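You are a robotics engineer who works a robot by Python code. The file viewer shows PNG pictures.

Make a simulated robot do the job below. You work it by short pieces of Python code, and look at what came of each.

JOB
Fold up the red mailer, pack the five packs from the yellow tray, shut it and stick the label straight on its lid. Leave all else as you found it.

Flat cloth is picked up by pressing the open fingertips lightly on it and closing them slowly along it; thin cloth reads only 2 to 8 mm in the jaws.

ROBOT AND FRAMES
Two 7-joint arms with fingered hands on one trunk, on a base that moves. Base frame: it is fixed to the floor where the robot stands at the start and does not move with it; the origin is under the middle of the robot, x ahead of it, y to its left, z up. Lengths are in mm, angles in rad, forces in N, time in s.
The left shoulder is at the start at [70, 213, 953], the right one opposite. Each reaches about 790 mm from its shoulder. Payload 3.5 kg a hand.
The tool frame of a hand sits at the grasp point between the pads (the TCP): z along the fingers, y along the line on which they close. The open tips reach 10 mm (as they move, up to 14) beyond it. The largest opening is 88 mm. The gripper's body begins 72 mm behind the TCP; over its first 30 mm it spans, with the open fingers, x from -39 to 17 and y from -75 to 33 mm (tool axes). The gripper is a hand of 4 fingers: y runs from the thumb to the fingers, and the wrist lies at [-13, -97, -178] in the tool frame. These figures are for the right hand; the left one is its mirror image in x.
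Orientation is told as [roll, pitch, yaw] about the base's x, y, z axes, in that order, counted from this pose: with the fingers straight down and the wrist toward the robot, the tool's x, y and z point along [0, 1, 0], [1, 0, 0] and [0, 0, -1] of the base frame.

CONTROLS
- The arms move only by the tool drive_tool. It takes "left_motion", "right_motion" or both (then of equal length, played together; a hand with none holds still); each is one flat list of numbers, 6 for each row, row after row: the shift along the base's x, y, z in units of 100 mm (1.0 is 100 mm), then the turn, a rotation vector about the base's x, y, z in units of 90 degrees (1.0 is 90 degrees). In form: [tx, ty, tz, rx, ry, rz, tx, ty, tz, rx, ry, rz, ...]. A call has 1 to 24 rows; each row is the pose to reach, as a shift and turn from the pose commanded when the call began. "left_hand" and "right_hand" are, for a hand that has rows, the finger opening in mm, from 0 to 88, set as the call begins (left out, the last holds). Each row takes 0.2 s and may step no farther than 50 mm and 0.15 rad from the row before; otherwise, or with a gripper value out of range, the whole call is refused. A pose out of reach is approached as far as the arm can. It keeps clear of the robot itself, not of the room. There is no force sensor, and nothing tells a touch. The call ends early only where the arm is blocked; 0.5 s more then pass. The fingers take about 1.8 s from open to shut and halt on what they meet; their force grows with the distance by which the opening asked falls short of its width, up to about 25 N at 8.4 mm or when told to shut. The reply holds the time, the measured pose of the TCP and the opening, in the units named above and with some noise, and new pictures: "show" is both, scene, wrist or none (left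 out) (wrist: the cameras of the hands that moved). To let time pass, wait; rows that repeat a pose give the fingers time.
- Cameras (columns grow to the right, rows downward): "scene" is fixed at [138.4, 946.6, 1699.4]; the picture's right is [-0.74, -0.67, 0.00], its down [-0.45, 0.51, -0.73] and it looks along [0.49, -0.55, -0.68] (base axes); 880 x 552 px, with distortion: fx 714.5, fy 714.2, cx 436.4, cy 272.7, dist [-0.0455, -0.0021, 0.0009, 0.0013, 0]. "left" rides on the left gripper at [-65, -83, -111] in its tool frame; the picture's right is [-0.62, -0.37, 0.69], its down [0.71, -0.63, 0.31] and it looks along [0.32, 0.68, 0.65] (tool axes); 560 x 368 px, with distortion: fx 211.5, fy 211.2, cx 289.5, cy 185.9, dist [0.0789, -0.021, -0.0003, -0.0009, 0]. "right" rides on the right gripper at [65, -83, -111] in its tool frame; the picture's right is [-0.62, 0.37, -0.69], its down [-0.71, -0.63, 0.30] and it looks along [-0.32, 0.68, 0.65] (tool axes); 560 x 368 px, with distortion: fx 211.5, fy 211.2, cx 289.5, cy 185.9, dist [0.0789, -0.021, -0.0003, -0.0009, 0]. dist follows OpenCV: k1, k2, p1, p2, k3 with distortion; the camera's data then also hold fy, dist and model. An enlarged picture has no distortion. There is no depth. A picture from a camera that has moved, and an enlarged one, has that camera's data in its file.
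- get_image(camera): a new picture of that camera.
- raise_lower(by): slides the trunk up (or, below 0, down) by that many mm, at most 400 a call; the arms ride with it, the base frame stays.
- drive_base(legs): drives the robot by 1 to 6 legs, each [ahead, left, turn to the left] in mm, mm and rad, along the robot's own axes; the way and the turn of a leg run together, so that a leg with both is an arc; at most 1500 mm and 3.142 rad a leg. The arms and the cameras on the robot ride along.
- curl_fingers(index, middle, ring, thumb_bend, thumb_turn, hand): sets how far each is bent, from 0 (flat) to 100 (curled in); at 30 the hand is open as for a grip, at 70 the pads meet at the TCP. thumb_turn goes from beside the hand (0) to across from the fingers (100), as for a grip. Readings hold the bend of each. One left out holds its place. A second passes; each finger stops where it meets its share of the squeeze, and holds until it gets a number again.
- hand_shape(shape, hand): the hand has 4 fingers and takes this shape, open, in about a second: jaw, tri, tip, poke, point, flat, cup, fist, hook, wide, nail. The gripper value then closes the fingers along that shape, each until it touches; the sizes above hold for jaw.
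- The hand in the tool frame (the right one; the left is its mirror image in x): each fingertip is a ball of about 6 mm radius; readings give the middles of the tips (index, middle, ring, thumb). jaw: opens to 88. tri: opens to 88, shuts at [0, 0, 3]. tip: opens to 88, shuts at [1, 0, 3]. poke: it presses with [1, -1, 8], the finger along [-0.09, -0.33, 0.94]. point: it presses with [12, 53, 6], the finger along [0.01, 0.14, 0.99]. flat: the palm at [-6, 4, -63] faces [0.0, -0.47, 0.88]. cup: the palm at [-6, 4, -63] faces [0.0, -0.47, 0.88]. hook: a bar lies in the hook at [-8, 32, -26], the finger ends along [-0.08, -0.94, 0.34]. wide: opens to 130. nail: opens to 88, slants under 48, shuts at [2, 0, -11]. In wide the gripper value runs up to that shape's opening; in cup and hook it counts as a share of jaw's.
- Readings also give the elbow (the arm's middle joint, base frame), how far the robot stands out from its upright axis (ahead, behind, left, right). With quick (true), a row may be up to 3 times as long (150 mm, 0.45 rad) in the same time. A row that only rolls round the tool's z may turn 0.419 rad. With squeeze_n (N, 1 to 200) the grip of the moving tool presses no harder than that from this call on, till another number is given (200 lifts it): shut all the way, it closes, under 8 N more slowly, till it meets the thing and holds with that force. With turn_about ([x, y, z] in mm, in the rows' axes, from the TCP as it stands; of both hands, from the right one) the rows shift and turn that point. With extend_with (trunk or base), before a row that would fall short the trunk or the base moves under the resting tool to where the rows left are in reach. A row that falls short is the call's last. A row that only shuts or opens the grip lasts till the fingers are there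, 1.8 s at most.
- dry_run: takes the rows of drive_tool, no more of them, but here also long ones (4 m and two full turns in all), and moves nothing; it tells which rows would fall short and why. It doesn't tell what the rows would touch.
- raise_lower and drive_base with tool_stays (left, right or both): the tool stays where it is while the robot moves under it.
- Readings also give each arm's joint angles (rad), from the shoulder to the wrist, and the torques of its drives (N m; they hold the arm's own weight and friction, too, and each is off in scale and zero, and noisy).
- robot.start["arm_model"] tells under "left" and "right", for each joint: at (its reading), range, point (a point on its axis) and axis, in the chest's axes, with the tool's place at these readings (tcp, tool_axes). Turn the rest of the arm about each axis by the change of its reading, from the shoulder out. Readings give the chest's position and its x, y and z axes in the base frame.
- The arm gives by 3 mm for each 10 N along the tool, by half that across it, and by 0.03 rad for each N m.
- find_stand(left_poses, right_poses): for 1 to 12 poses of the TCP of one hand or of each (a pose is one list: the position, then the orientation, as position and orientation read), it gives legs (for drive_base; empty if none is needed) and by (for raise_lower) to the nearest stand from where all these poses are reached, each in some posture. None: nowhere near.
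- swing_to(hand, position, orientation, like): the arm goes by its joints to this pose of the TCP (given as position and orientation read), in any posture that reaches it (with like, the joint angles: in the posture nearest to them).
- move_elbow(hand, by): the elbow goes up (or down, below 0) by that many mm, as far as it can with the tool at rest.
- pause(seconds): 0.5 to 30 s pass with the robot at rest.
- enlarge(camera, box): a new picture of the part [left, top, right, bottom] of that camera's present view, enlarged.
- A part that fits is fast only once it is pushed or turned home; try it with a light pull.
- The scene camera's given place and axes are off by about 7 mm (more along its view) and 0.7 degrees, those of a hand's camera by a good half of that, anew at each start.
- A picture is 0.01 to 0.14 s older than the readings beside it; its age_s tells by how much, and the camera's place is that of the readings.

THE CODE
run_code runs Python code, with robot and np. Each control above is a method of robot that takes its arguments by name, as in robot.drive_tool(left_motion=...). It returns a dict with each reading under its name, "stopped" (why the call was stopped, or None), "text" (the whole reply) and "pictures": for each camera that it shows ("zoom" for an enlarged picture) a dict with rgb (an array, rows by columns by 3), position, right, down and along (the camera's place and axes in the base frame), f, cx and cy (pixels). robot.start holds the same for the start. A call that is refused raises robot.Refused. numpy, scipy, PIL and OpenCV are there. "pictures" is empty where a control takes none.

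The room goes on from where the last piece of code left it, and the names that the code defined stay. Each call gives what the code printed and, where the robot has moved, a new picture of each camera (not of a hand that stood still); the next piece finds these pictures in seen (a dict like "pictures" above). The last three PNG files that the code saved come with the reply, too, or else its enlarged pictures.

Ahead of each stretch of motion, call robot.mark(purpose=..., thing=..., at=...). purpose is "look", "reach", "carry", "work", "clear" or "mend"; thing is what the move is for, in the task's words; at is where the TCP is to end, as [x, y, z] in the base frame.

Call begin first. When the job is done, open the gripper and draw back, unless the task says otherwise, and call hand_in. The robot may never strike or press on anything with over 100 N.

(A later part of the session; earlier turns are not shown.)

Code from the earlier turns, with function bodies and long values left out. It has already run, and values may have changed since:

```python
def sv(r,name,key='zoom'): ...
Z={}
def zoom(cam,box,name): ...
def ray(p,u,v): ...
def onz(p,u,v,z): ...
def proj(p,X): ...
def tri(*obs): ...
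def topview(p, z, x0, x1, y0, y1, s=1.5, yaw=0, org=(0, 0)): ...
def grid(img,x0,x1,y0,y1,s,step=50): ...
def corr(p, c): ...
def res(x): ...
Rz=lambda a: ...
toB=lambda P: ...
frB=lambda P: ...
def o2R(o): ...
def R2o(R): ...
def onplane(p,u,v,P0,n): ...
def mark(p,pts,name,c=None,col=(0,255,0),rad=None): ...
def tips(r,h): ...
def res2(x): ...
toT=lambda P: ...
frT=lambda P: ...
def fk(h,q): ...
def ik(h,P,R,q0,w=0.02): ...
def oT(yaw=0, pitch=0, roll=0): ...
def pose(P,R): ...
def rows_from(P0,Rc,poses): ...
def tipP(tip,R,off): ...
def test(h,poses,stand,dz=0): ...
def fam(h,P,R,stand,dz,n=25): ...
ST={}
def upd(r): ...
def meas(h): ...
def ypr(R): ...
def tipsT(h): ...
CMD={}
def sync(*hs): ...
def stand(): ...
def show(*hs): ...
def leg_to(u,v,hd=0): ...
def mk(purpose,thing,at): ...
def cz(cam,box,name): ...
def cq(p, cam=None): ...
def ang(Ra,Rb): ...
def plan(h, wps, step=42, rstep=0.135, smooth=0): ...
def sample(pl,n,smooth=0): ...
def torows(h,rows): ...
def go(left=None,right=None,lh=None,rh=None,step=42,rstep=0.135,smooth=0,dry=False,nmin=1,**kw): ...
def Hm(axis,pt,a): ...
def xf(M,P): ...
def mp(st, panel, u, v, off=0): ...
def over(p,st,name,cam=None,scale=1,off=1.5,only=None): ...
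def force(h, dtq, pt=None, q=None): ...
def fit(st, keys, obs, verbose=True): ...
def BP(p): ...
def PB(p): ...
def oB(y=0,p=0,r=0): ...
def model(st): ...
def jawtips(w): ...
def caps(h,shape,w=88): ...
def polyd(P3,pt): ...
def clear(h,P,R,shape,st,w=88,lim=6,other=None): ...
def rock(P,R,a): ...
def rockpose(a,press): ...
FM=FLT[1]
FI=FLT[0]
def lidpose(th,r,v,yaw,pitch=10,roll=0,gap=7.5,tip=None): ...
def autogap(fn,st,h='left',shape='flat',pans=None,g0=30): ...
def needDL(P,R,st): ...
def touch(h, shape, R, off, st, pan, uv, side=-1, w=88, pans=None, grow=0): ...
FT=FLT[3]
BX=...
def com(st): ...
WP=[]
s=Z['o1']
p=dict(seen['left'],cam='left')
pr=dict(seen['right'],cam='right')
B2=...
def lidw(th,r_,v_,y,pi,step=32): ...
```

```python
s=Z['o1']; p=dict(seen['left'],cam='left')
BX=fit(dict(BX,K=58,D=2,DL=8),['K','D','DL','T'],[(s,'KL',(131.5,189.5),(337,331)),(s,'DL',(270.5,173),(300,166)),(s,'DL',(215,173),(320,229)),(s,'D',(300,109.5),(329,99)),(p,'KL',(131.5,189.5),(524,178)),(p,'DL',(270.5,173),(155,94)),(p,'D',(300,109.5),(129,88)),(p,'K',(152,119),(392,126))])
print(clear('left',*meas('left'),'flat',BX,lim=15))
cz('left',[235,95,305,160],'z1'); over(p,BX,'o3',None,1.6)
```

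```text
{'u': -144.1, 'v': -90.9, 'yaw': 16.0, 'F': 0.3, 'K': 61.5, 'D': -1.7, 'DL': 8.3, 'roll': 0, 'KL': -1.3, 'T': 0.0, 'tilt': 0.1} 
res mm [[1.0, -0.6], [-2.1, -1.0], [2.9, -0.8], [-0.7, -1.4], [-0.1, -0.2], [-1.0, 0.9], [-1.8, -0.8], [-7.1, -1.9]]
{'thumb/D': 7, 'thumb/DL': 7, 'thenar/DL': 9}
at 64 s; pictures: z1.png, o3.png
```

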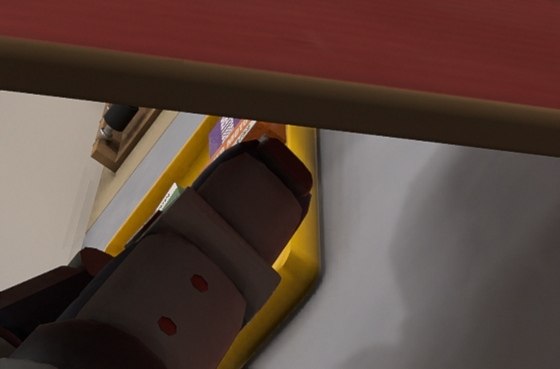

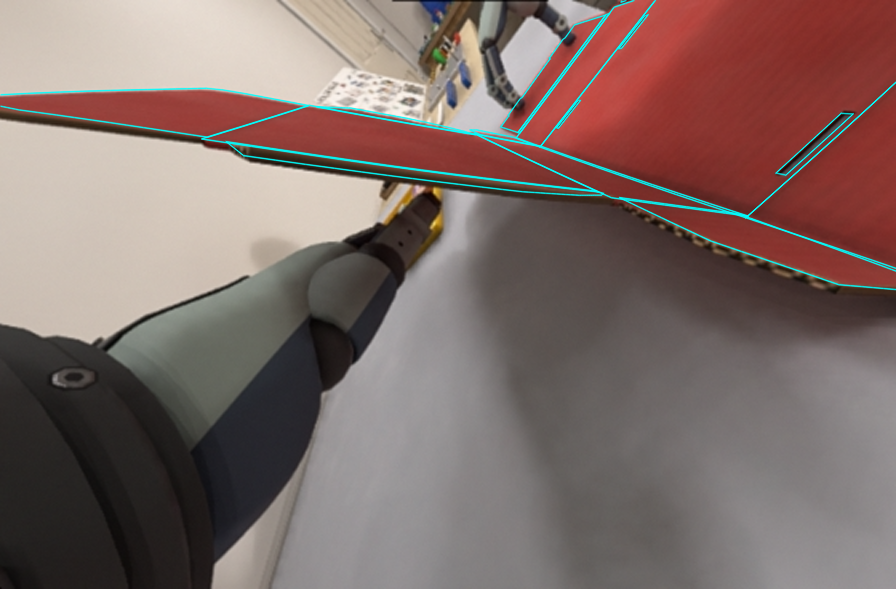

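```python
def wallw(th,r_,v_,y,pi,step=28,off=None):
    R=oB(y,pi); st=dict(BX,K=th,D=0); P,b=touch('left','flat',R,FT if off is None else off,st,'K',(78+r_,v_),pans=('K','D','T','KL'))
    print(th,b[1],'idx r',(xf(np.linalg.inv(model(st)['K'][0]),P+R@FI)-[78,0,0])[:2],clear('left',P,R,'flat',st,other=(*meas('right'),'right','jaw',70)),{k:v for k,v in clear('right',*meas('right'),'jaw',st,w=70,lim=12).items() if 'IR' not in k and 'table' not in k})
    return (P,R,step)
WP=[wallw(80,165,92,-92,8,32),wallw(98,160,88,-92,2,32),wallw(114,140,85,-92,-4),wallw(128,108,82,-92,-10,24),wallw(140,86,80,-92,-15,20),wallw(152,64,45,-92,-20,14,FI),wallw(162,63,45,-92,-20,8,FI)]
go(left=WP,dry=True)
```

```text
80 thumb idx r [155.7  54.7] {'thumb/D': 0, 'thumb/DL': 1, 'thenar/DL': 3} {}
98 thumb idx r [139.5  52.3] {'thumb/D': 0, 'thumb/DL': 3} {}
114 thumb idx r [111.3  51.3] {'thumb/D': 0} {}
128 thumb idx r [74.3 50.7] {'index/K': 4, 'index/D': 4, 'thumb/D': 0} {}
140 index idx r [50.5 50.9] {'index/K': 0, 'thumb/D': 5} {'cam/DR': 8}
152 index idx r [64. 45.] {'index/K': 0, 'middle/K': 2, 'index/D': 6} {}
162 middle idx r [63. 45.] {'index/K': 2, 'middle/K': 0} {}
11 rows: every row is in reach
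at 64 s; pictures: scene
```

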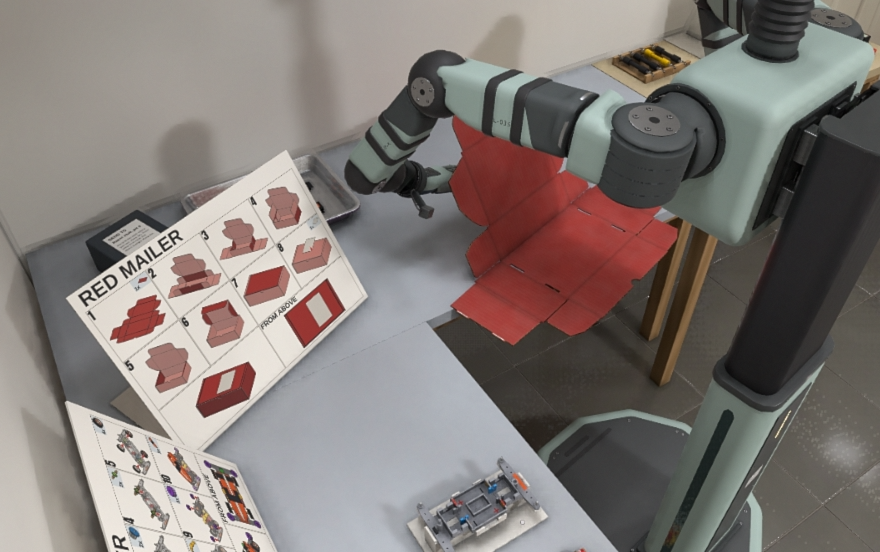

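```python
WP=[wallw(80,165,92,-92,8,32),wallw(98,162,88,-92,2,32),wallw(114,146,85,-92,-4),wallw(128,122,82,-92,-10,24),wallw(140,73,48,-92,-15,20,FI),wallw(152,70,45,-92,-20,14,FI),wallw(163,56,42,-92,-22,9,FM)]
mk('work','red mailer back wall',WP[-1][0])
go(left=WP,rstep=0.12); show(); print(ST['left_fingertips'])
over(cz('scene',[380,150,720,400],'o1'),dict(BX,K=160,D=0,DL=9),'o1')
```

```text
80 thumb idx r [155.7  54.7] {'thumb/D': 0, 'thumb/DL': 1, 'thenar/DL': 3} {}
98 thumb idx r [141.5  52.3] {'thumb/D': 0, 'thumb/DL': 3} {}
114 thumb idx r [117.3  51.3] {'thumb/D': 0} {}
128 thumb idx r [88.3 50.7] {'index/D': 4, 'thumb/D': 0} {}
140 index idx r [73. 48.] {'index/K': 0, 'index/D': 0, 'thumb/D': 5} {'cam/DR': 8}
152 index idx r [70. 45.] {'index/K': 0, 'middle/K': 2, 'index/D': 1} {}
163 middle idx r [76.7 48. ] {'index/K': 3, 'middle/K': 0, 'index/D': 2} {}
left P [-157.5   39.    47.5] ypr [-74.8 -20.    0.2] err [ 3.1 -1.4  3. ] rot [-1.9 -0.7  1.1] w 80.7 elbow [-149.9   59.8  540.5]
   tips [[-139.0, -47.6, 43.2], [-125.8, -46.1, 32.3], [-108.9, -35.4, 38.4], [-176.1, -26.7, 69.1]] tq [5.72, -0.57, -0.09, 1.3, 0.31, -1.36, -0.43]
right P [ -80.6 -313.6   13.3] ypr [15.4  2.  11.6] err [1.6 0.7 6.8] rot [-0.  -1.3 -0.3] w 70.4 elbow [ -78.4 -420.8  430. ]
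   tips [[-42.4, -297.1, 12.8], [-39.3, -310.1, 9.9], [-34.4, -323.8, 10.4], [-121.2, -326.9, 9.0]] tq [5.46, -1.49, -2.01, 0.01, 1.77, -0.15, 0.17]
[[-4.7, 84.6, -26.2], [8.4, 90.2, -16.6], [27.5, 82.6, -20.3], [-35.0, 47.6, -40.4]]
at 67 s; pictures: scene, left, o1.png
```

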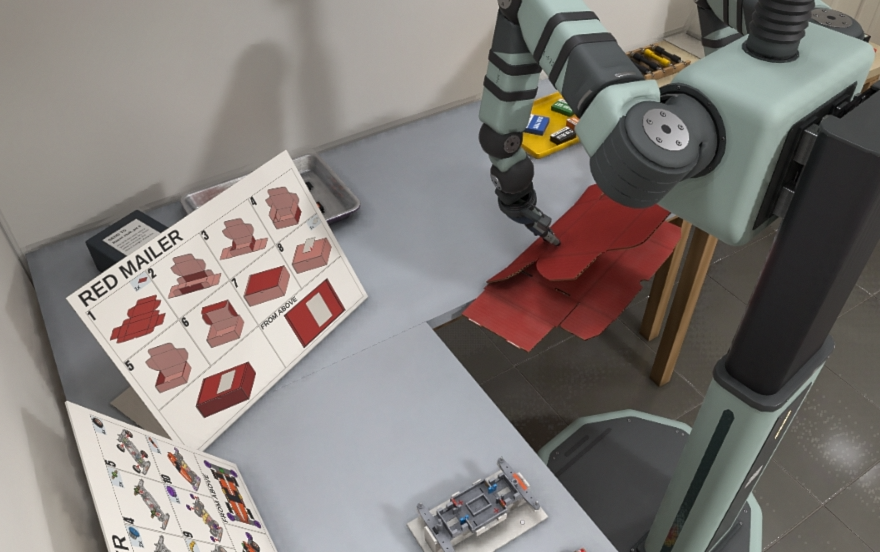

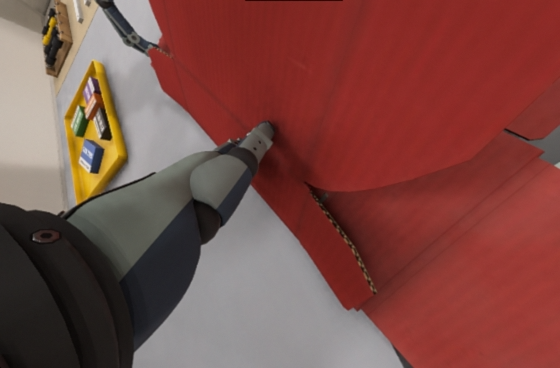

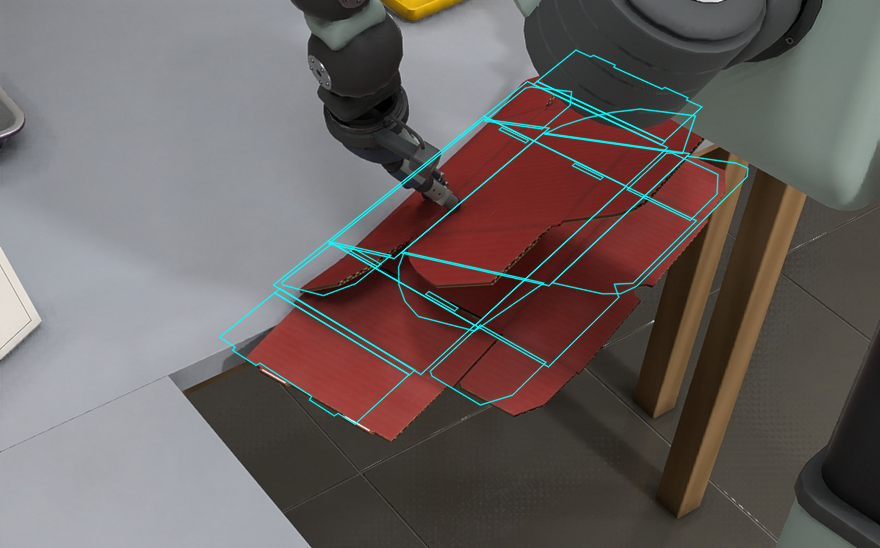

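```python
s=Z['o1']; p=dict(seen['left'],cam='left'); pr=dict(robot.get_image(camera='right')['pictures']['right'],cam='right')
B2=fit(dict(BX,K=146,D=3,DL=8,yaw=20,u=-160),['u','v','yaw','K','D','tilt'],[(s,'IL',(-70.5,271),(392,439)),(s,'IL',(71,271),(247,357)),(s,'FL',(-132,189.5),(515,414)),(s,'OL',(78,194),(301,303)),(s,'DL',(270.5,173,-1.5),(494,285)),(s,'D',(300,109.5,-1.5),(552,226)),(s,'KL',(131.5,189.5,-1.5),(338,289)),(s,'F',(-149.3,11.5),(640,296)),
 (p,'KL',(131.5,189.5,-1.5),(372,293)),(p,'DL',(270.5,173,-1.5),(504,130))])
over(s,B2,'o1',off=-1.5); over(pr,B2,'o2',None,1.6,off=0)
print(force('left',np.array(ST['left_joint torques'])-np.array([9.3,0.3,-0.8,-0.2,-0.45,-0.05,-0.03]),FM))
print(com(B2),PB(tipsT('left')))
```

```text
{'u': -178.4, 'v': -94.5, 'yaw': 16.4, 'F': 0.3, 'K': 139.8, 'D': 10.5, 'DL': 8, 'roll': 0, 'KL': -1.3, 'T': 0.0, 'tilt': -5.7} 
res mm [[-3.4, -1.8], [-0.4, 2.3], [0.8, -0.8], [-1.1, 4.4], [-7.6, -4.5], [3.1, -0.6], [1.1, 1.5], [11.3, 6.8], [10.5, 2.9], [-1.2, -7.5]]
[4.3 1.2 7.7]
(array([-201.1, -102.2,   38.8]), 194997.5006942749) [[ 16.9  40.2  43.2]
 [ 30.   38.   32.3]
 [ 49.1  43.6  38.4]
 [-13.1  70.6  69.1]]
at 68 s; pictures: o1.png, o2.png
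```

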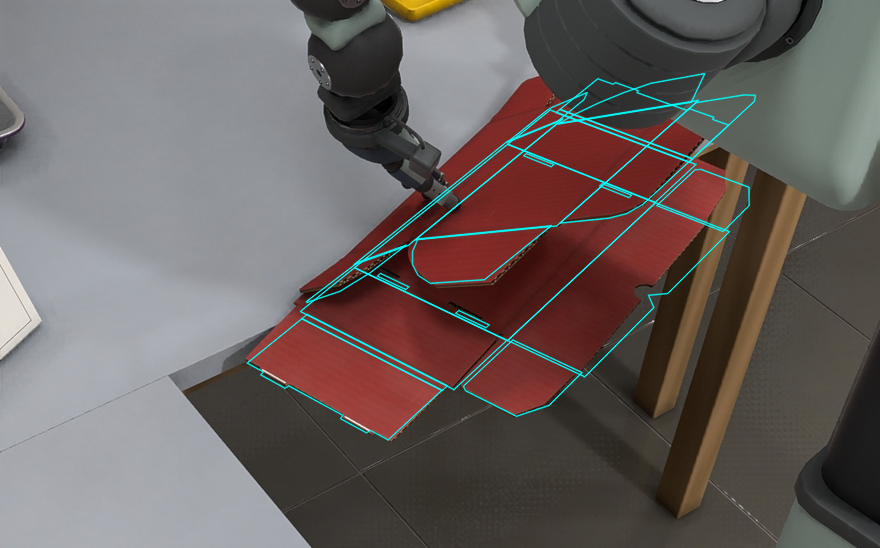

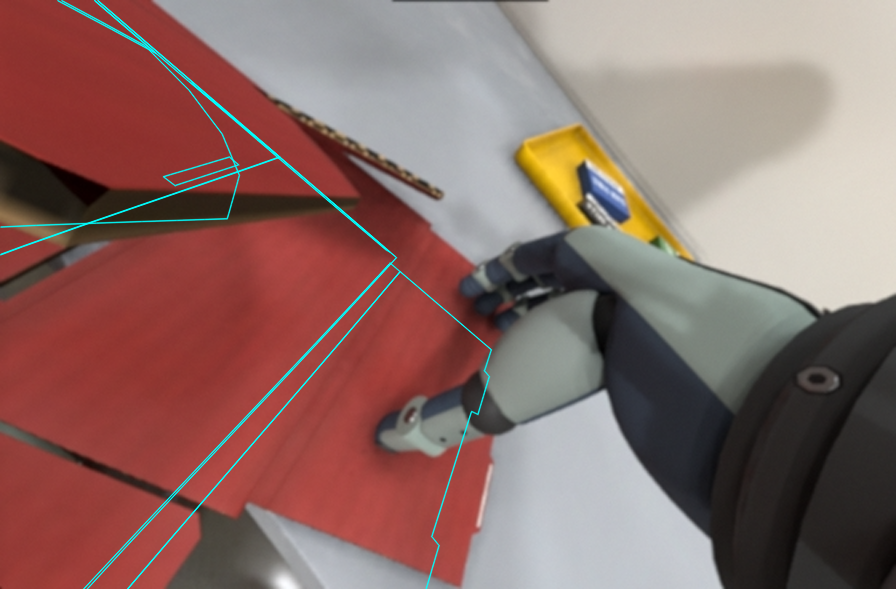

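```python
cz('scene',[455,225,585,355],'z1'); cz('left',[270,160,450,368],'z2'); cz('right',[90,0,330,200],'z3')
```

```text
at 68 s; pictures: z1.png, z2.png, z3.png
```

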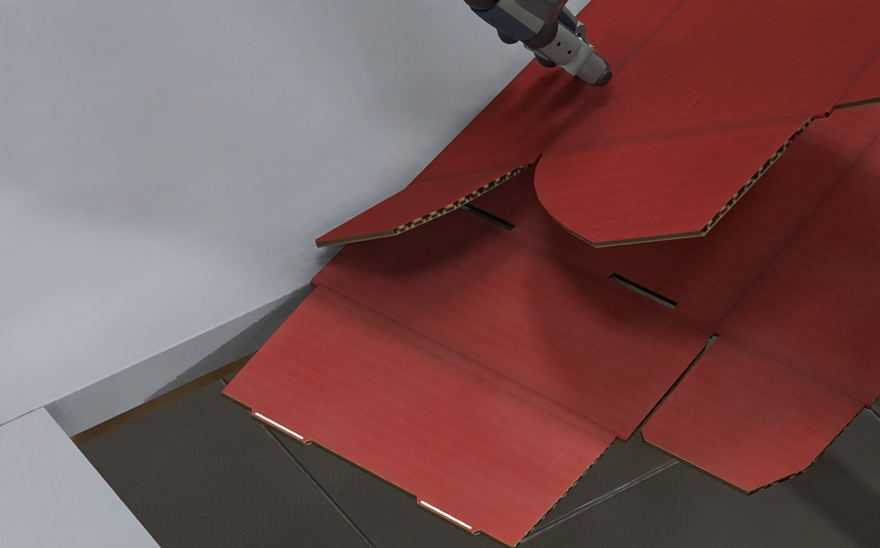

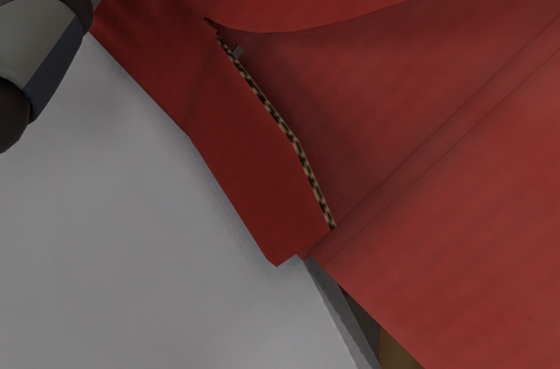

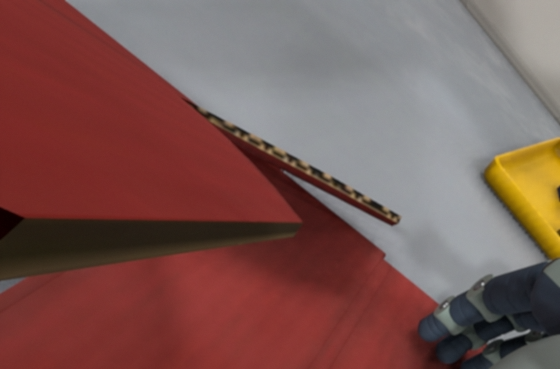

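```python
s=Z['z1']
B2=fit(dict(BX,K=146,D=3,DL=8,yaw=20,u=-160,tilt=0),['u','v','yaw','K','D','KL'],[(s,'IL',(-70.5,271),(516,545)),(s,'IL',(71,271),(222,392)),(s,'FL',(-132,189.5),(752,490)),(s,'OL',(78,194),(312,284)),(s,'base',(-40.5,114.3),(643,290)),(s,'base',(-78,119.3),(714,335)),(s,'DL',(270.5,173,-1.5),(704,232)),(s,'D',(300,109.5,-1.5),(828,111)),(s,'K',(152,119,-1.5),(531,158)),(s,'KL',(131.5,189.5,-1.5),(395,229))])
BX.update({k:B2[k] for k in('u','v','yaw')},tilt=0)
WP=[wallw(140,70,48,-94,-16,14,FI),wallw(126,118,82,-94,-10,24),wallw(110,128,88,-94,-4),wallw(92,128,95,-94,2,32),wallw(75,122,102,-94,8,32),wallw(60,116,108,-94,12,32)]
if go(left=WP,dry=True):
    mk('clear','red mailer back wall',WP[-1][0])
    go(left=WP,rstep=0.12); show()
    over(cz('scene',[380,130,700,380],'o1'),dict(BX,K=66,D=0,DL=9),'o1')
```

```text
{'u': -165.1, 'v': -99.8, 'yaw': 21.5, 'F': 0.3, 'K': 142.5, 'D': 2.9, 'DL': 8, 'roll': 0, 'KL': -11.3, 'T': 0.0, 'tilt': 0} 
res mm [[0.7, 0.3], [1.6, -0.2], [0.6, -0.2], [1.0, -1.8], [1.1, -0.4], [1.4, -1.0], [-2.5, -0.9], [-0.9, 2.0], [-1.5, 2.1], [-1.4, 0.5]]
140 index idx r [70. 48.] {'index/K': 0, 'index/D': 1} {'cam/DR': 1}
126 thumb idx r [85.1 49.9] {'index/D': 4, 'thumb/D': 0} {}
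110 thumb idx r [100.7  53.5] {'thumb/D': 0, 'thumb/DL': 6} {}
92 thumb idx r [109.9  58.5] {'thumb/D': 0, 'thumb/DL': 2} {}
75 thumb idx r [114.7  63.9] {'thumb/D': 0, 'thumb/DL': 0, 'thenar/DL': 5} {}
60 thumb idx r [117.6  69.1] {'thumb/D': 0, 'thumb/DL': 0, 'thenar/DL': 3} {}
7 rows: every row is in reach
left P [-48.3  99.4  49.2] ypr [-72.2  12.3  -0.1] err [ 1.8  0.3 -1.1] rot [-0.3  0.   0.3] w 0.0 elbow [-170.3  241.3  463.7]
   tips [[-35.2, 29.1, 80.2], [-15.1, 22.8, 83.7], [1.3, 35.1, 86.6], [-68.5, 52.2, 98.0]] tq [12.08, -0.76, 0.47, -1.36, -0.66, 0.11, -0.02]
right P [ -81.1 -310.9   13.5] ypr [15.5  2.  12. ] err [1.1 3.4 7. ] rot [ 0.3 -1.2 -0.2] w 71.5 elbow [ -78.4 -420.8  430. ]
   tips [[-43.0, -294.2, 13.0], [-38.6, -308.7, 9.8], [-34.9, -320.9, 10.5], [-120.1, -321.1, 8.8]] tq [6.44, -1.09, -3.66, -0.27, 1.96, 0.52, 0.03]
at 70 s; pictures: scene, left, o1.png
```

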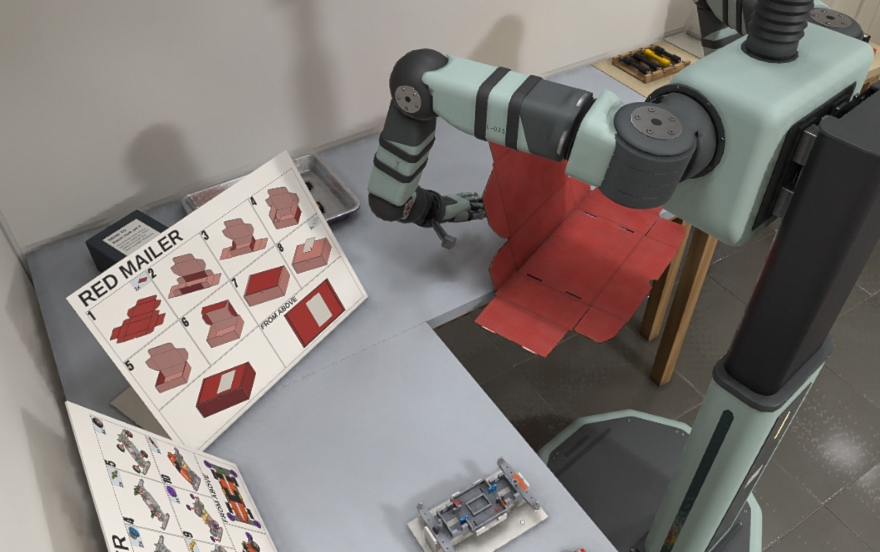

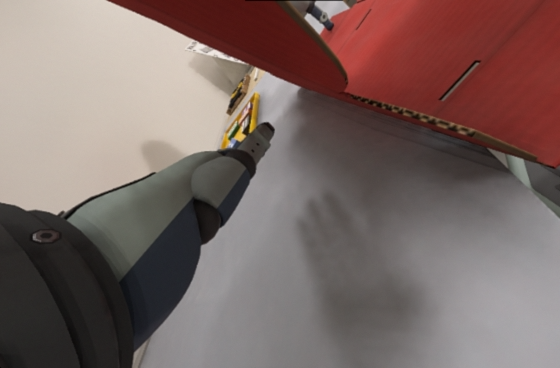

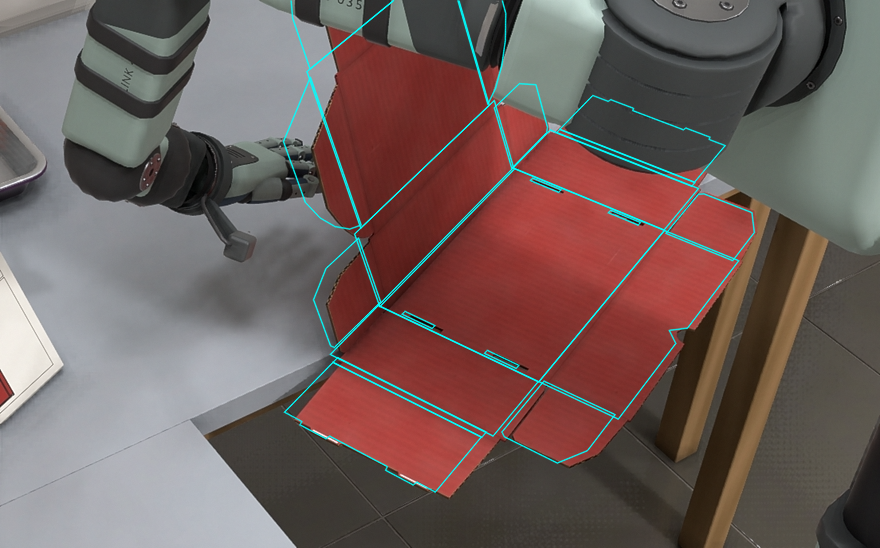

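```python
s=Z['o1']; p=dict(seen['left'],cam='left')
BX=fit(dict(BX,K=70,D=0,DL=8,KL=-3),['u','v','yaw','K','D','KL'],[(s,'IL',(-70.5,271),(449,497)),(s,'IL',(71,271),(297,418)),(s,'FL',(-132,189.5),(571,466)),(s,'base',(-40.5,114.3),(511,363)),(s,'base',(40.5,114.3),(425,323)),(s,'base',(-40.5,-114.3),(627,219)),(s,'base',(40.5,-114.3),(548,186)),(s,'DL',(270.5,173),(314,150)),(s,'D',(300,109.5),(335,80)),(s,'KL',(131.5,189.5),(328,305)),(p,'base',(40.5,114.3),(460,81)),(p,'KL',(131.5,189.5),(476,131))])
over(s,BX,'o1'); print(com(BX),PB(tipsT('right')))
def earw(phi,r_,h_,y,pi,off,step=22,pan='KL',hand='left',st0=None,roll=0):
    sg=1 if pan[1]=='L' else -1; su=1 if pan[0]=='K' else -1
    R=oB(y,pi,roll); st=dict(st0 or BX); st[pan]=phi; off=np.array(off)*[1 if hand=='left' else -1,1,1]
    P,b=touch(hand,'flat',R,off,st,pan,(su*(78+h_),sg*(116+r_)))
    print(phi,b[1],round(b[0],1),clear(hand,P,R,'flat',st,lim=5),PB(P+R@off)); return (P,R,step)
pre=[]
R=oB(-104,0); P=tipP(mp(BX,'KL',78+44,116+56,-32),R,FI); 
pre=[(CMD['left'][0]+Rz(np.radians(BX['yaw']))@[10,70,-12],oB(-98,8)),(P,R)]
for a in pre: print(clear('left',a[0],a[1],'flat',BX))
EW=[earw(0,56,42,-108,-2,FI),earw(25,56,42,-104,-5,FI),earw(50,56,42,-96,-8,FI),earw(75,56,42,-84,-10,FM),earw(100,55,42,-68,-12,FM),earw(125,54,40,-52,-14,FM),earw(150,54,36,-38,-16,FM),earw(165,54,34,-32,-16,FM)]
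go(left=pre+EW,dry=True)
```

```text
{'u': -170.2, 'v': -102.5, 'yaw': 22.8, 'F': 0.3, 'K': 84.7, 'D': -19.5, 'DL': 8, 'roll': 0, 'KL': -10.1, 'T': 0.0, 'tilt': 0} 
res mm [[0.4, -0.3], [-1.4, 0.5], [-0.5, -0.5], [-0.2, -0.9], [0.9, 0.4], [0.7, -1.3], [0.1, 0.1], [-0.5, 0.9], [0.4, -0.3], [0.4, -0.7], [0.5, -0.1], [0.5, 0.6]]
(array([-138.1,  -89. ,   56.7]), 194997.5006942749) [[  42.9 -226.    13. ]
 [  41.4 -241.1    9.8]
 [  40.1 -253.8   10.5]
 [ -38.6 -221.     8.8]]
{}
{}
0 index 7.5 {'index/KL': 0} [ 89.3 172.   43.4]
25 index 7.5 {'index/KL': 0} [ 65.1 169.9  45.7]
50 index 7.5 {'index/KL': 0} [ 44.  157.7  47.6]
75 middle 7.5 {'index/KL': 0, 'middle/KL': 0} [ 30.  137.7  48.9]
100 middle 7.5 {'index/KL': 3, 'middle/KL': 0} [ 26.6 113.8  49.2]
125 middle 7.5 {'middle/KL': 0} [33.4 91.2 46.6]
150 middle 7.5 {'middle/KL': 0, 'ring/KL': 3} [48.  73.  41.2]
165 ring 7.5 {'middle/KL': 0, 'ring/KL': 0} [60.  65.8 38.1]
17 rows: every row is in reach
at 70 s; pictures: scene, o1.png
```

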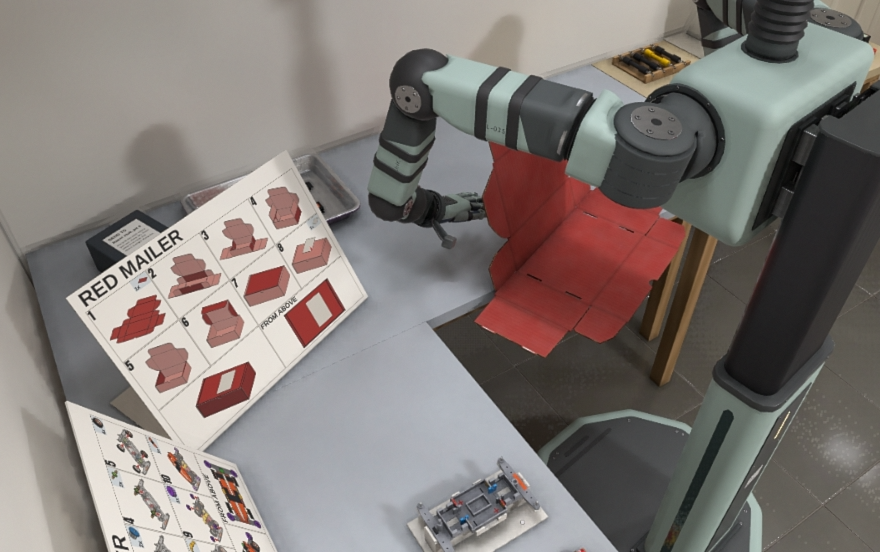

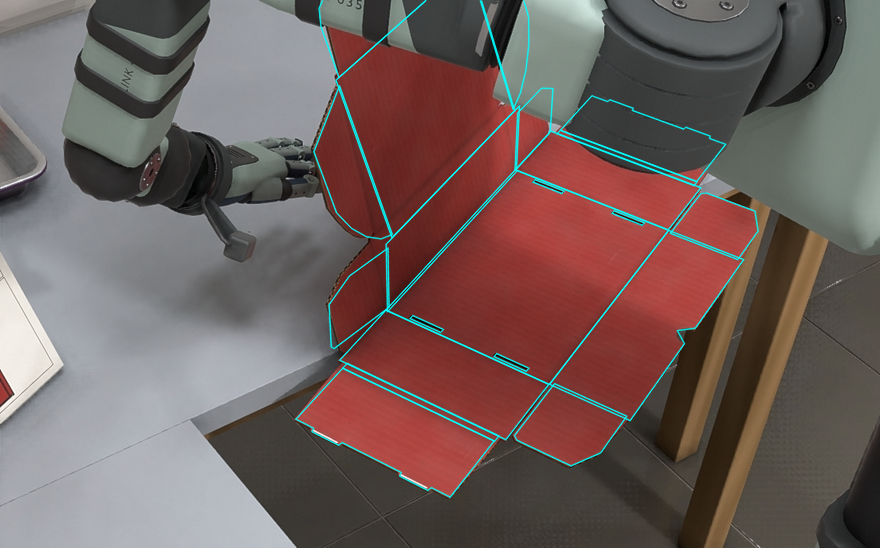

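```python
BX=fit(dict(BX,K=70,D=0,DL=8,KL=-2),['K','D','KL','DL'],[(s,'DL',(270.5,173),(314,150)),(s,'D',(300,109.5),(335,80)),(s,'KL',(131.5,189.5),(328,305)),(s,'K',(152,119),(370,238)),(s,'KL',(85,189.5),(337,346)),(p,'KL',(131.5,189.5),(476,131)),(p,'K',(152,119),(343,93))])
over(s,BX,'o1'); over(p,BX,'o3',None,1.6)
R=oB(-104,0); P=tipP(mp(BX,'KL',78+44,116+56,-30),R,FI); 
pre=[(CMD['left'][0]+Rz(np.radians(BX['yaw']))@[5,70,-12],oB(-98,8)),(P,R)]
for a in pre: print(clear('left',a[0],a[1],'flat',BX))
EW=[earw(0,56,42,-108,-2,FI),earw(25,56,42,-104,-5,FI),earw(50,56,42,-96,-8,FI),earw(75,56,42,-84,-10,FM),earw(100,55,42,-68,-12,FM),earw(125,54,40,-52,-14,FM),earw(150,54,36,-38,-16,FM),earw(165,54,34,-32,-16,FM)]
go(left=pre+EW,dry=True)
```

```text
{'u': -170.2, 'v': -102.5, 'yaw': 22.8, 'F': 0.3, 'K': 72.0, 'D': -0.3, 'DL': 10.9, 'roll': 0, 'KL': -1.9, 'T': 0.0, 'tilt': 0} 
res mm [[-0.0, -0.6], [0.3, -2.6], [-0.9, 0.6], [-0.8, 1.1], [2.0, 4.3], [1.3, 2.6], [3.0, -0.6]]
{}
{}
0 index 7.5 {'index/KL': 0} [ 98.1 172.   39.9]
25 index 7.5 {'index/KL': 0} [ 74.9 169.9  47.5]
50 index 7.5 {'index/KL': 0} [ 54.8 157.7  54. ]
75 middle 7.5 {'index/KL': 1, 'middle/KL': 0} [ 41.4 137.7  58.4]
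100 middle 7.5 {'index/KL': 3, 'middle/KL': 0} [ 38.2 113.8  59.4]
125 middle 7.5 {'middle/KL': 0} [44.2 91.2 55.3]
150 middle 7.5 {'middle/KL': 0, 'ring/KL': 4} [57.3 73.  46.9]
165 middle 7.5 {'middle/KL': 0, 'ring/KL': 1} [68.3 65.8 41.2]
17 rows: left hand would fall short: row 13, 14 (row 13: joint 4 at its end (1 is at the shoulder); short by 6.0 mm and 0.035 rad; another posture of the arm reaches the last pose; with extend_with the robot looks for a place from which the rows are in reach)
at 70 s; pictures: scene, o1.png, o3.png
```

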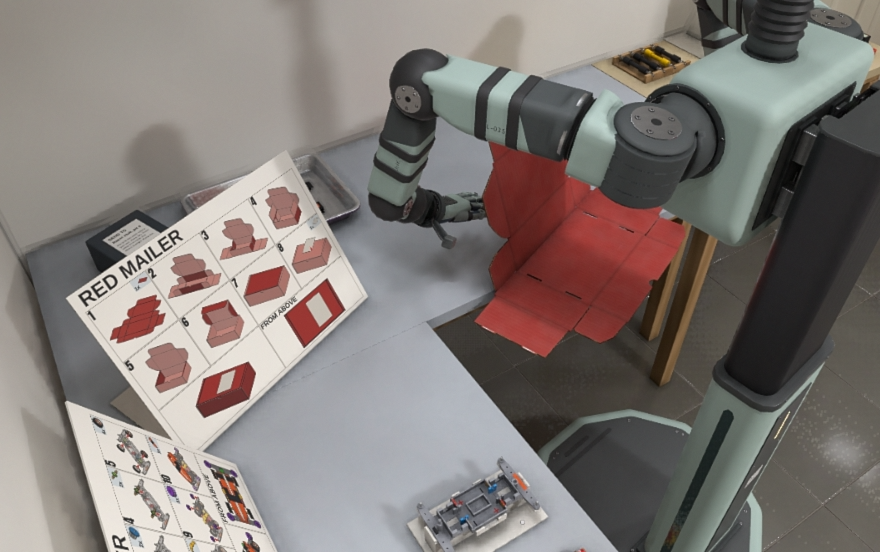

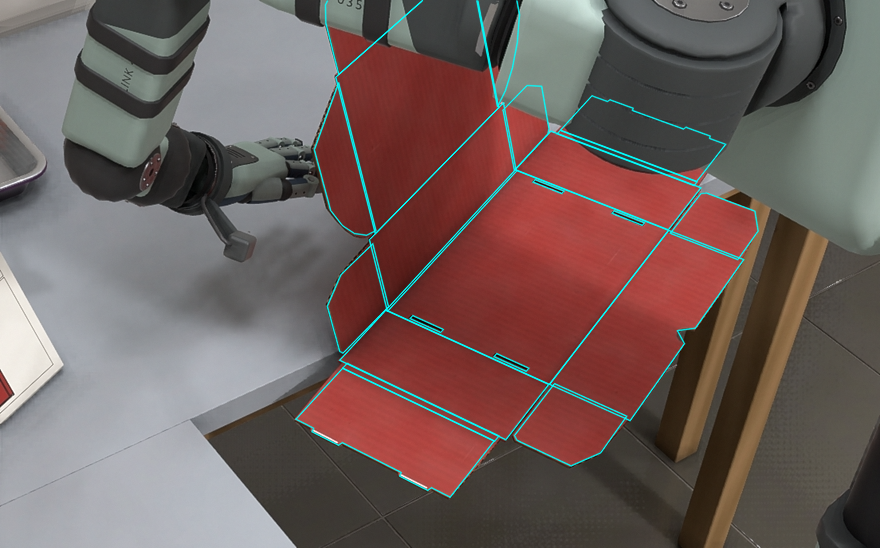

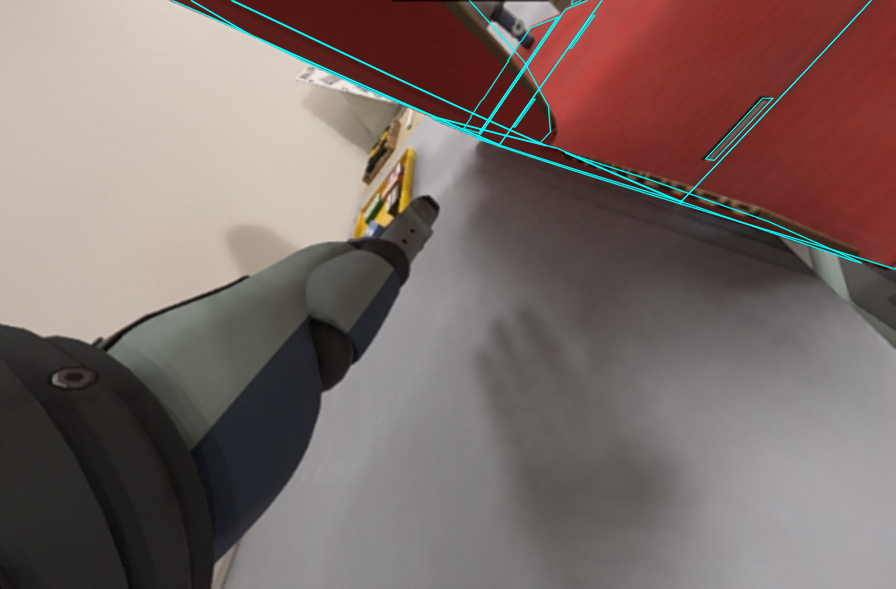

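```python
EW=[earw(0,56,42,-108,-2,FI),earw(25,56,42,-104,-2,FI),earw(50,56,42,-98,-2,FI),earw(75,56,42,-88,-3,FM),earw(100,55,40,-76,-3,FM),earw(125,56,36,-62,-4,FM),earw(145,58,32,-52,-5,FM),earw(160,60,30,-45,-5,FM)]
if go(left=pre+EW,dry=True):
    mk('work','red mailer left back ear',EW[-1][0])
    go(left=pre+EW); show()
    over(cz('scene',[380,130,700,380],'o1'),dict(BX,KL=160),'o1')
```

```text
0 index 7.5 {'index/KL': 0} [ 98.1 172.   39.9]
25 index 7.5 {'index/KL': 0} [ 74.9 169.9  47.5]
50 index 7.5 {'index/KL': 0, 'middle/KL': 4} [ 54.8 157.7  54. ]
75 middle 7.5 {'index/KL': 3, 'middle/KL': 0} [ 41.4 137.7  58.4]
100 middle 7.5 {'middle/KL': 0} [ 37.6 113.8  57.5]
125 middle 7.5 {'middle/KL': 0} [41.4 90.  52. ]
145 middle 7.5 {'middle/KL': 0, 'ring/KL': 2} [50.4 72.8 44.9]
160 ring 7.9 {'middle/KL': 0, 'ring/KL': 0} [60.7 62.3 39.5]
15 rows: every row is in reach
left P [-227.5    3.9   31.6] ypr [-22.3  -4.8  -0.1] err [-2.2  0.2  0.2] rot [-0.2 -0.1 -0.1] w 0.0 elbow [-145.6  182.2  424.2]
   tips [[-155.3, -36.3, 45.4], [-141.5, -22.6, 40.1], [-139.3, -2.5, 44.8], [-192.7, -46.8, 66.8]] tq [8.37, 0.41, 1.49, 1.77, -0.38, 0.45, -0.02]
right P [ -81.3 -312.5   14.3] ypr [15.2  2.1 11.9] err [0.9 1.8 7.8] rot [ 0.2 -1.3 -0.5] w 70.3 elbow [ -80.1 -423.   429.9]
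   tips [[-43.1, -296.1, 13.8], [-39.0, -309.4, 11.1], [-35.2, -322.8, 11.4], [-122.3, -323.6, 9.8]] tq [5.62, -0.85, -2.87, -0.39, 1.86, 0.32, 0.02]
at 75 s; pictures: scene, left, o1.png
```

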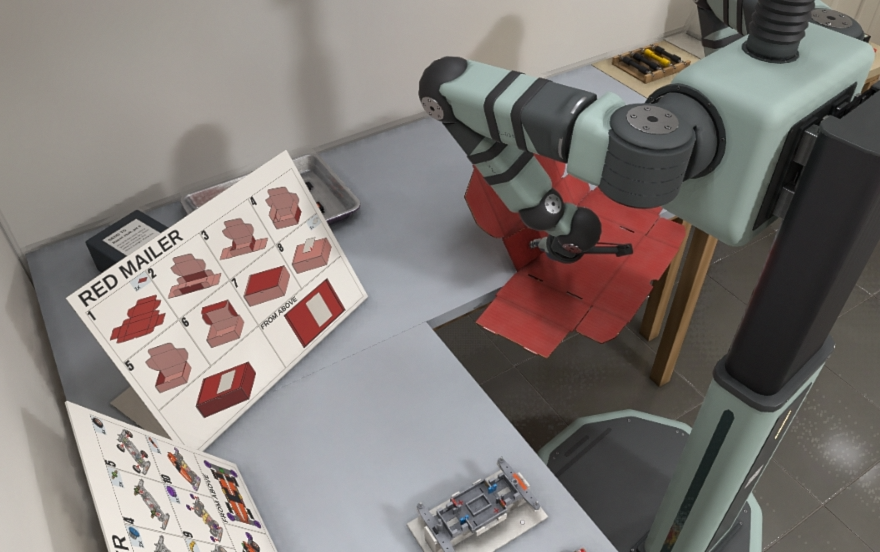

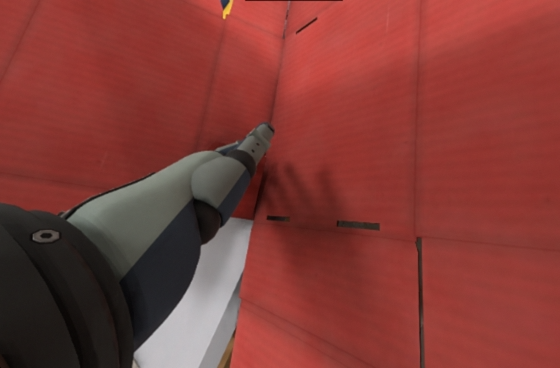

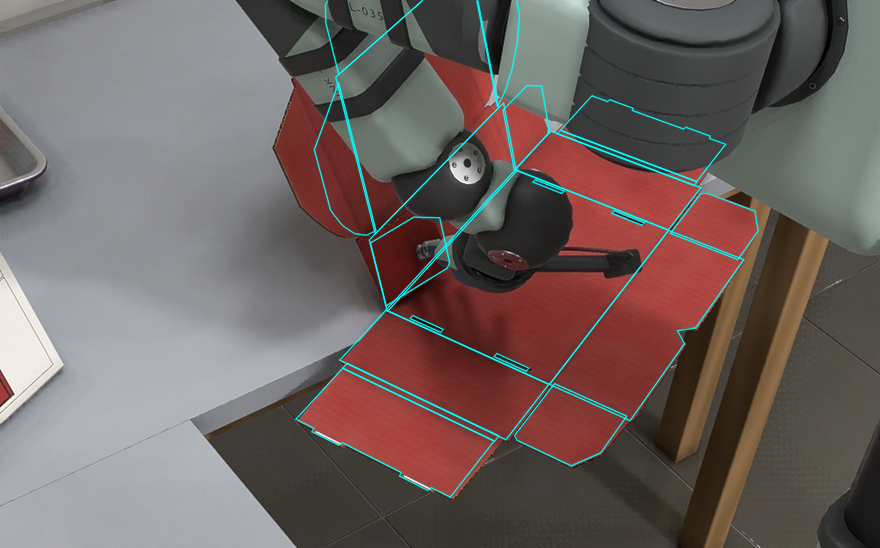

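```python
pv=np.array([-80,-316,0.])
def about(P,R,a,c=None):
    c=pv if c is None else c; M=Rz(np.radians(a)); return (c+M@(P-c),M@R)
PL,RL=CMD['left']; PL2=PL+Rz(np.radians(BX['yaw']))@[-6,0,-21]
PR,RR=CMD['right']; PR2=PR+[0,0,4.5]
Lw=[(PL2,RL,12)]+[(*about(PL2,RL,a),16) for a in(-4,-8,-12,-16)]
Rw=[(PR2,RR,2.5)]+[(*about(PR2,RR,a),16) for a in(-4,-8,-12,-16)]
print(clear('left',PL2,RL,'flat',dict(BX,KL=160,K=64)))
if go(left=Lw,right=Rw,dry=True):
    mk('mend','red mailer',Lw[-1][0])
    go(left=Lw,right=Rw,rstep=0.055); show()
    c,_=about(np.array([BX['u'],BX['v'],0]),np.eye(3),-15); B2=dict(BX,u=c[0],v=c[1],yaw=BX['yaw']-15,KL=160,K=62)
    over(cz('scene',[360,110,660,350],'o1'),B2,'o1')
```

```text
{'middle/KL': 0, 'ring/KL': 1}
8 rows: every row is in reach
left P [-137.2   31.    11.1] ypr [-38.   -5.   -0.1] err [0.3 0.2 0.7] rot [-0.1  0.   0.2] w 0.0 elbow [-142.6  171.7  471.8]
   tips [[-78.7, -27.4, 24.6], [-60.9, -17.9, 20.5], [-54.1, 0.9, 24.1], [-117.4, -27.4, 46.1]] tq [9.82, 0.32, 0.87, -0.06, -0.54, 0.4, -0.02]
right P [ -79.5 -312.7   14.1] ypr [-0.3  1.8 12. ] err [2.1 1.1 3.1] rot [ 0. -1.  0.] w 70.2 elbow [ -82.8 -426.   423.3]
   tips [[-38.3, -307.1, 13.5], [-37.5, -322.3, 10.0], [-37.8, -334.9, 10.9], [-121.0, -311.8, 10.7]] tq [6.8, -1.02, -2.12, 1.66, 0.71, 0.07, 0.12]
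at 77 s; pictures: scene, right, left, o1.png
```

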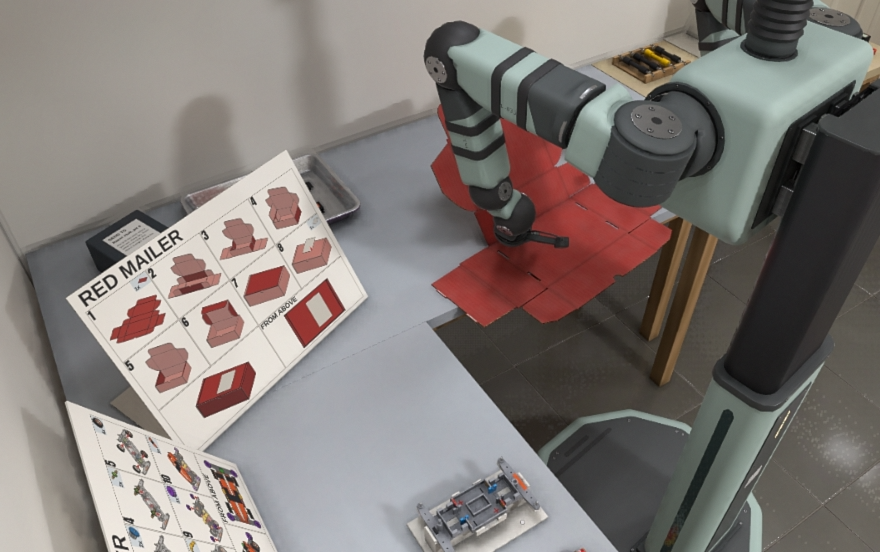

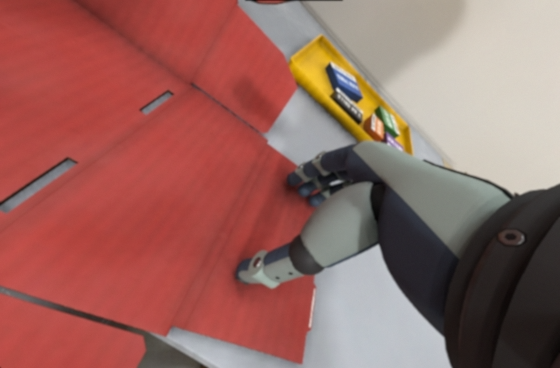

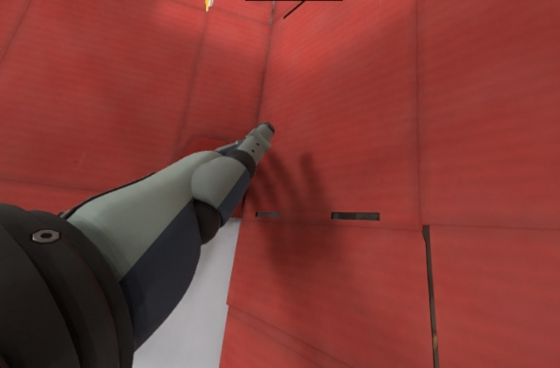

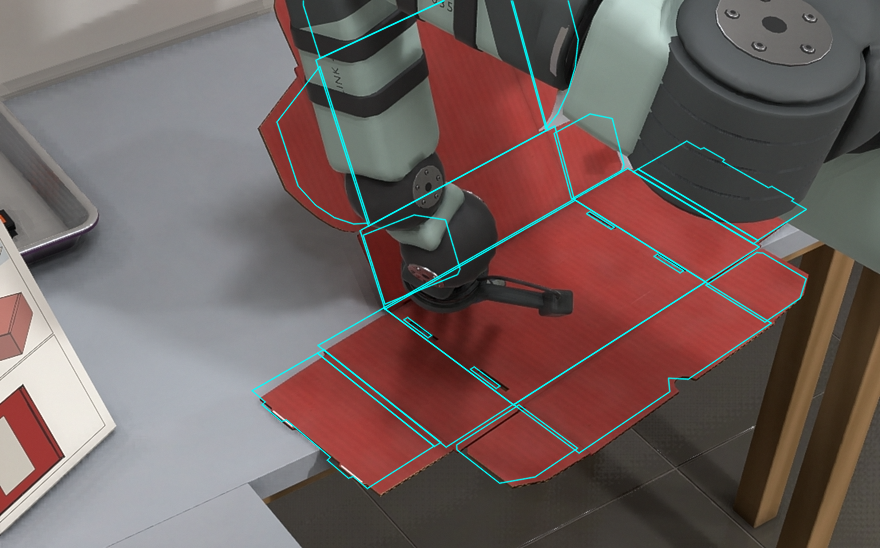

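```python
s=Z['o1']; p=dict(seen['left'],cam='left'); pr=dict(seen['right'],cam='right')
BX=fit(dict(B2,K=55),['u','v','yaw','K'],[(s,'IL',(-70.5,271),(380,494)),(s,'IL',(71,271),(260,398)),(s,'FL',(-132,189.5),(513,487)),(s,'base',(-40.5,114.3),(492,381)),(s,'FR',(-132,-189.5),(808,279)),(s,'DL',(270.5,173),(259,129)),(s,'D',(300,109.5),(295,66)),(p,'base',(-40.5,114.3),(356,216)),(pr,'base',(40.5,-114.3),(157,102)),(pr,'base',(-40.5,-114.3),(40,185))])
def fl(tip,y,pi,roll=0,off=None,step=42,hand='left'):
    R=oB(y,pi,roll); off=np.array(FM if off is None else off)*[1 if hand=='left' else -1,1,1]; return (tipP(BP(tip),R,off),R,step)
Lw=[fl([30,85,38],-52,-3,step=25),fl([-5,125,52],-62,0,step=30),fl([-80,130,55],-60,6),fl([-185,60,30],-52,12)]
for a in Lw: print(clear('left',a[0],a[1],'flat',dict(BX,K=65,KL=80)))
Rh=oB(88,0.3); Ph=BP([12,-32,12.9])
Rw=[(CMD['right'][0]+[0,5,28],CMD['right'][1]),(Ph+[0,-10,26],Rh)]
if go(left=Lw,right=Rw,dry=True):
    mk('reach','red mailer front wall',Lw[-1][0])
    go(left=Lw,right=Rw); show()
    over(cz('scene',[360,110,660,350],'o1'),dict(BX,K=65,KL=80),'o1')
```

```text
{'u': -116.1, 'v': -89.2, 'yaw': 9.1, 'F': 0.3, 'K': 52.8, 'D': -0.3, 'DL': 10.9, 'roll': 0, 'KL': 160, 'T': 0.0, 'tilt': 0} 
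res mm [[0.1, -0.3], [0.4, -0.7], [-0.5, -0.7], [1.2, -0.7], [1.3, -2.8], [1.0, -1.0], [-0.1, 2.6], [-1.3, 0.0], [-0.4, -0.6], [-1.8, -1.5]]
{'ring/KL': 0}
{}
{}
{}
14 rows: every row is in reach
left P [-376.7   -9.7   -3.9] ypr [-43.   11.9  -0.3] err [-0.7 -0.6  0.2] rot [-0.1  0.3 -0.1] w 0.0 elbow [-376.   300.8  237.5]
   tips [[-328.7, -67.7, 32.9], [-309.6, -60.4, 31.2], [-301.7, -41.7, 32.8], [-370.9, -61.0, 44.7]] tq [0.98, 3.79, -1.94, 3.52, 0.02, -0.82, 0.08]
right P [ -98.5 -126.2   39.9] ypr [97.1  0.3  0. ] err [0.7 2.7 1. ] rot [0. 0. 0.] w 69.4 elbow [ -82.  -232.7  495.2]
   tips [[-108.9, -86.0, 37.0], [-93.9, -84.9, 37.2], [-81.4, -82.0, 40.4], [-93.5, -168.2, 37.2]] tq [13.57, 0.12, -0.23, -1.11, -0.87, 0.17, 0.18]
at 80 s; pictures: scene, right, left, o1.png
```

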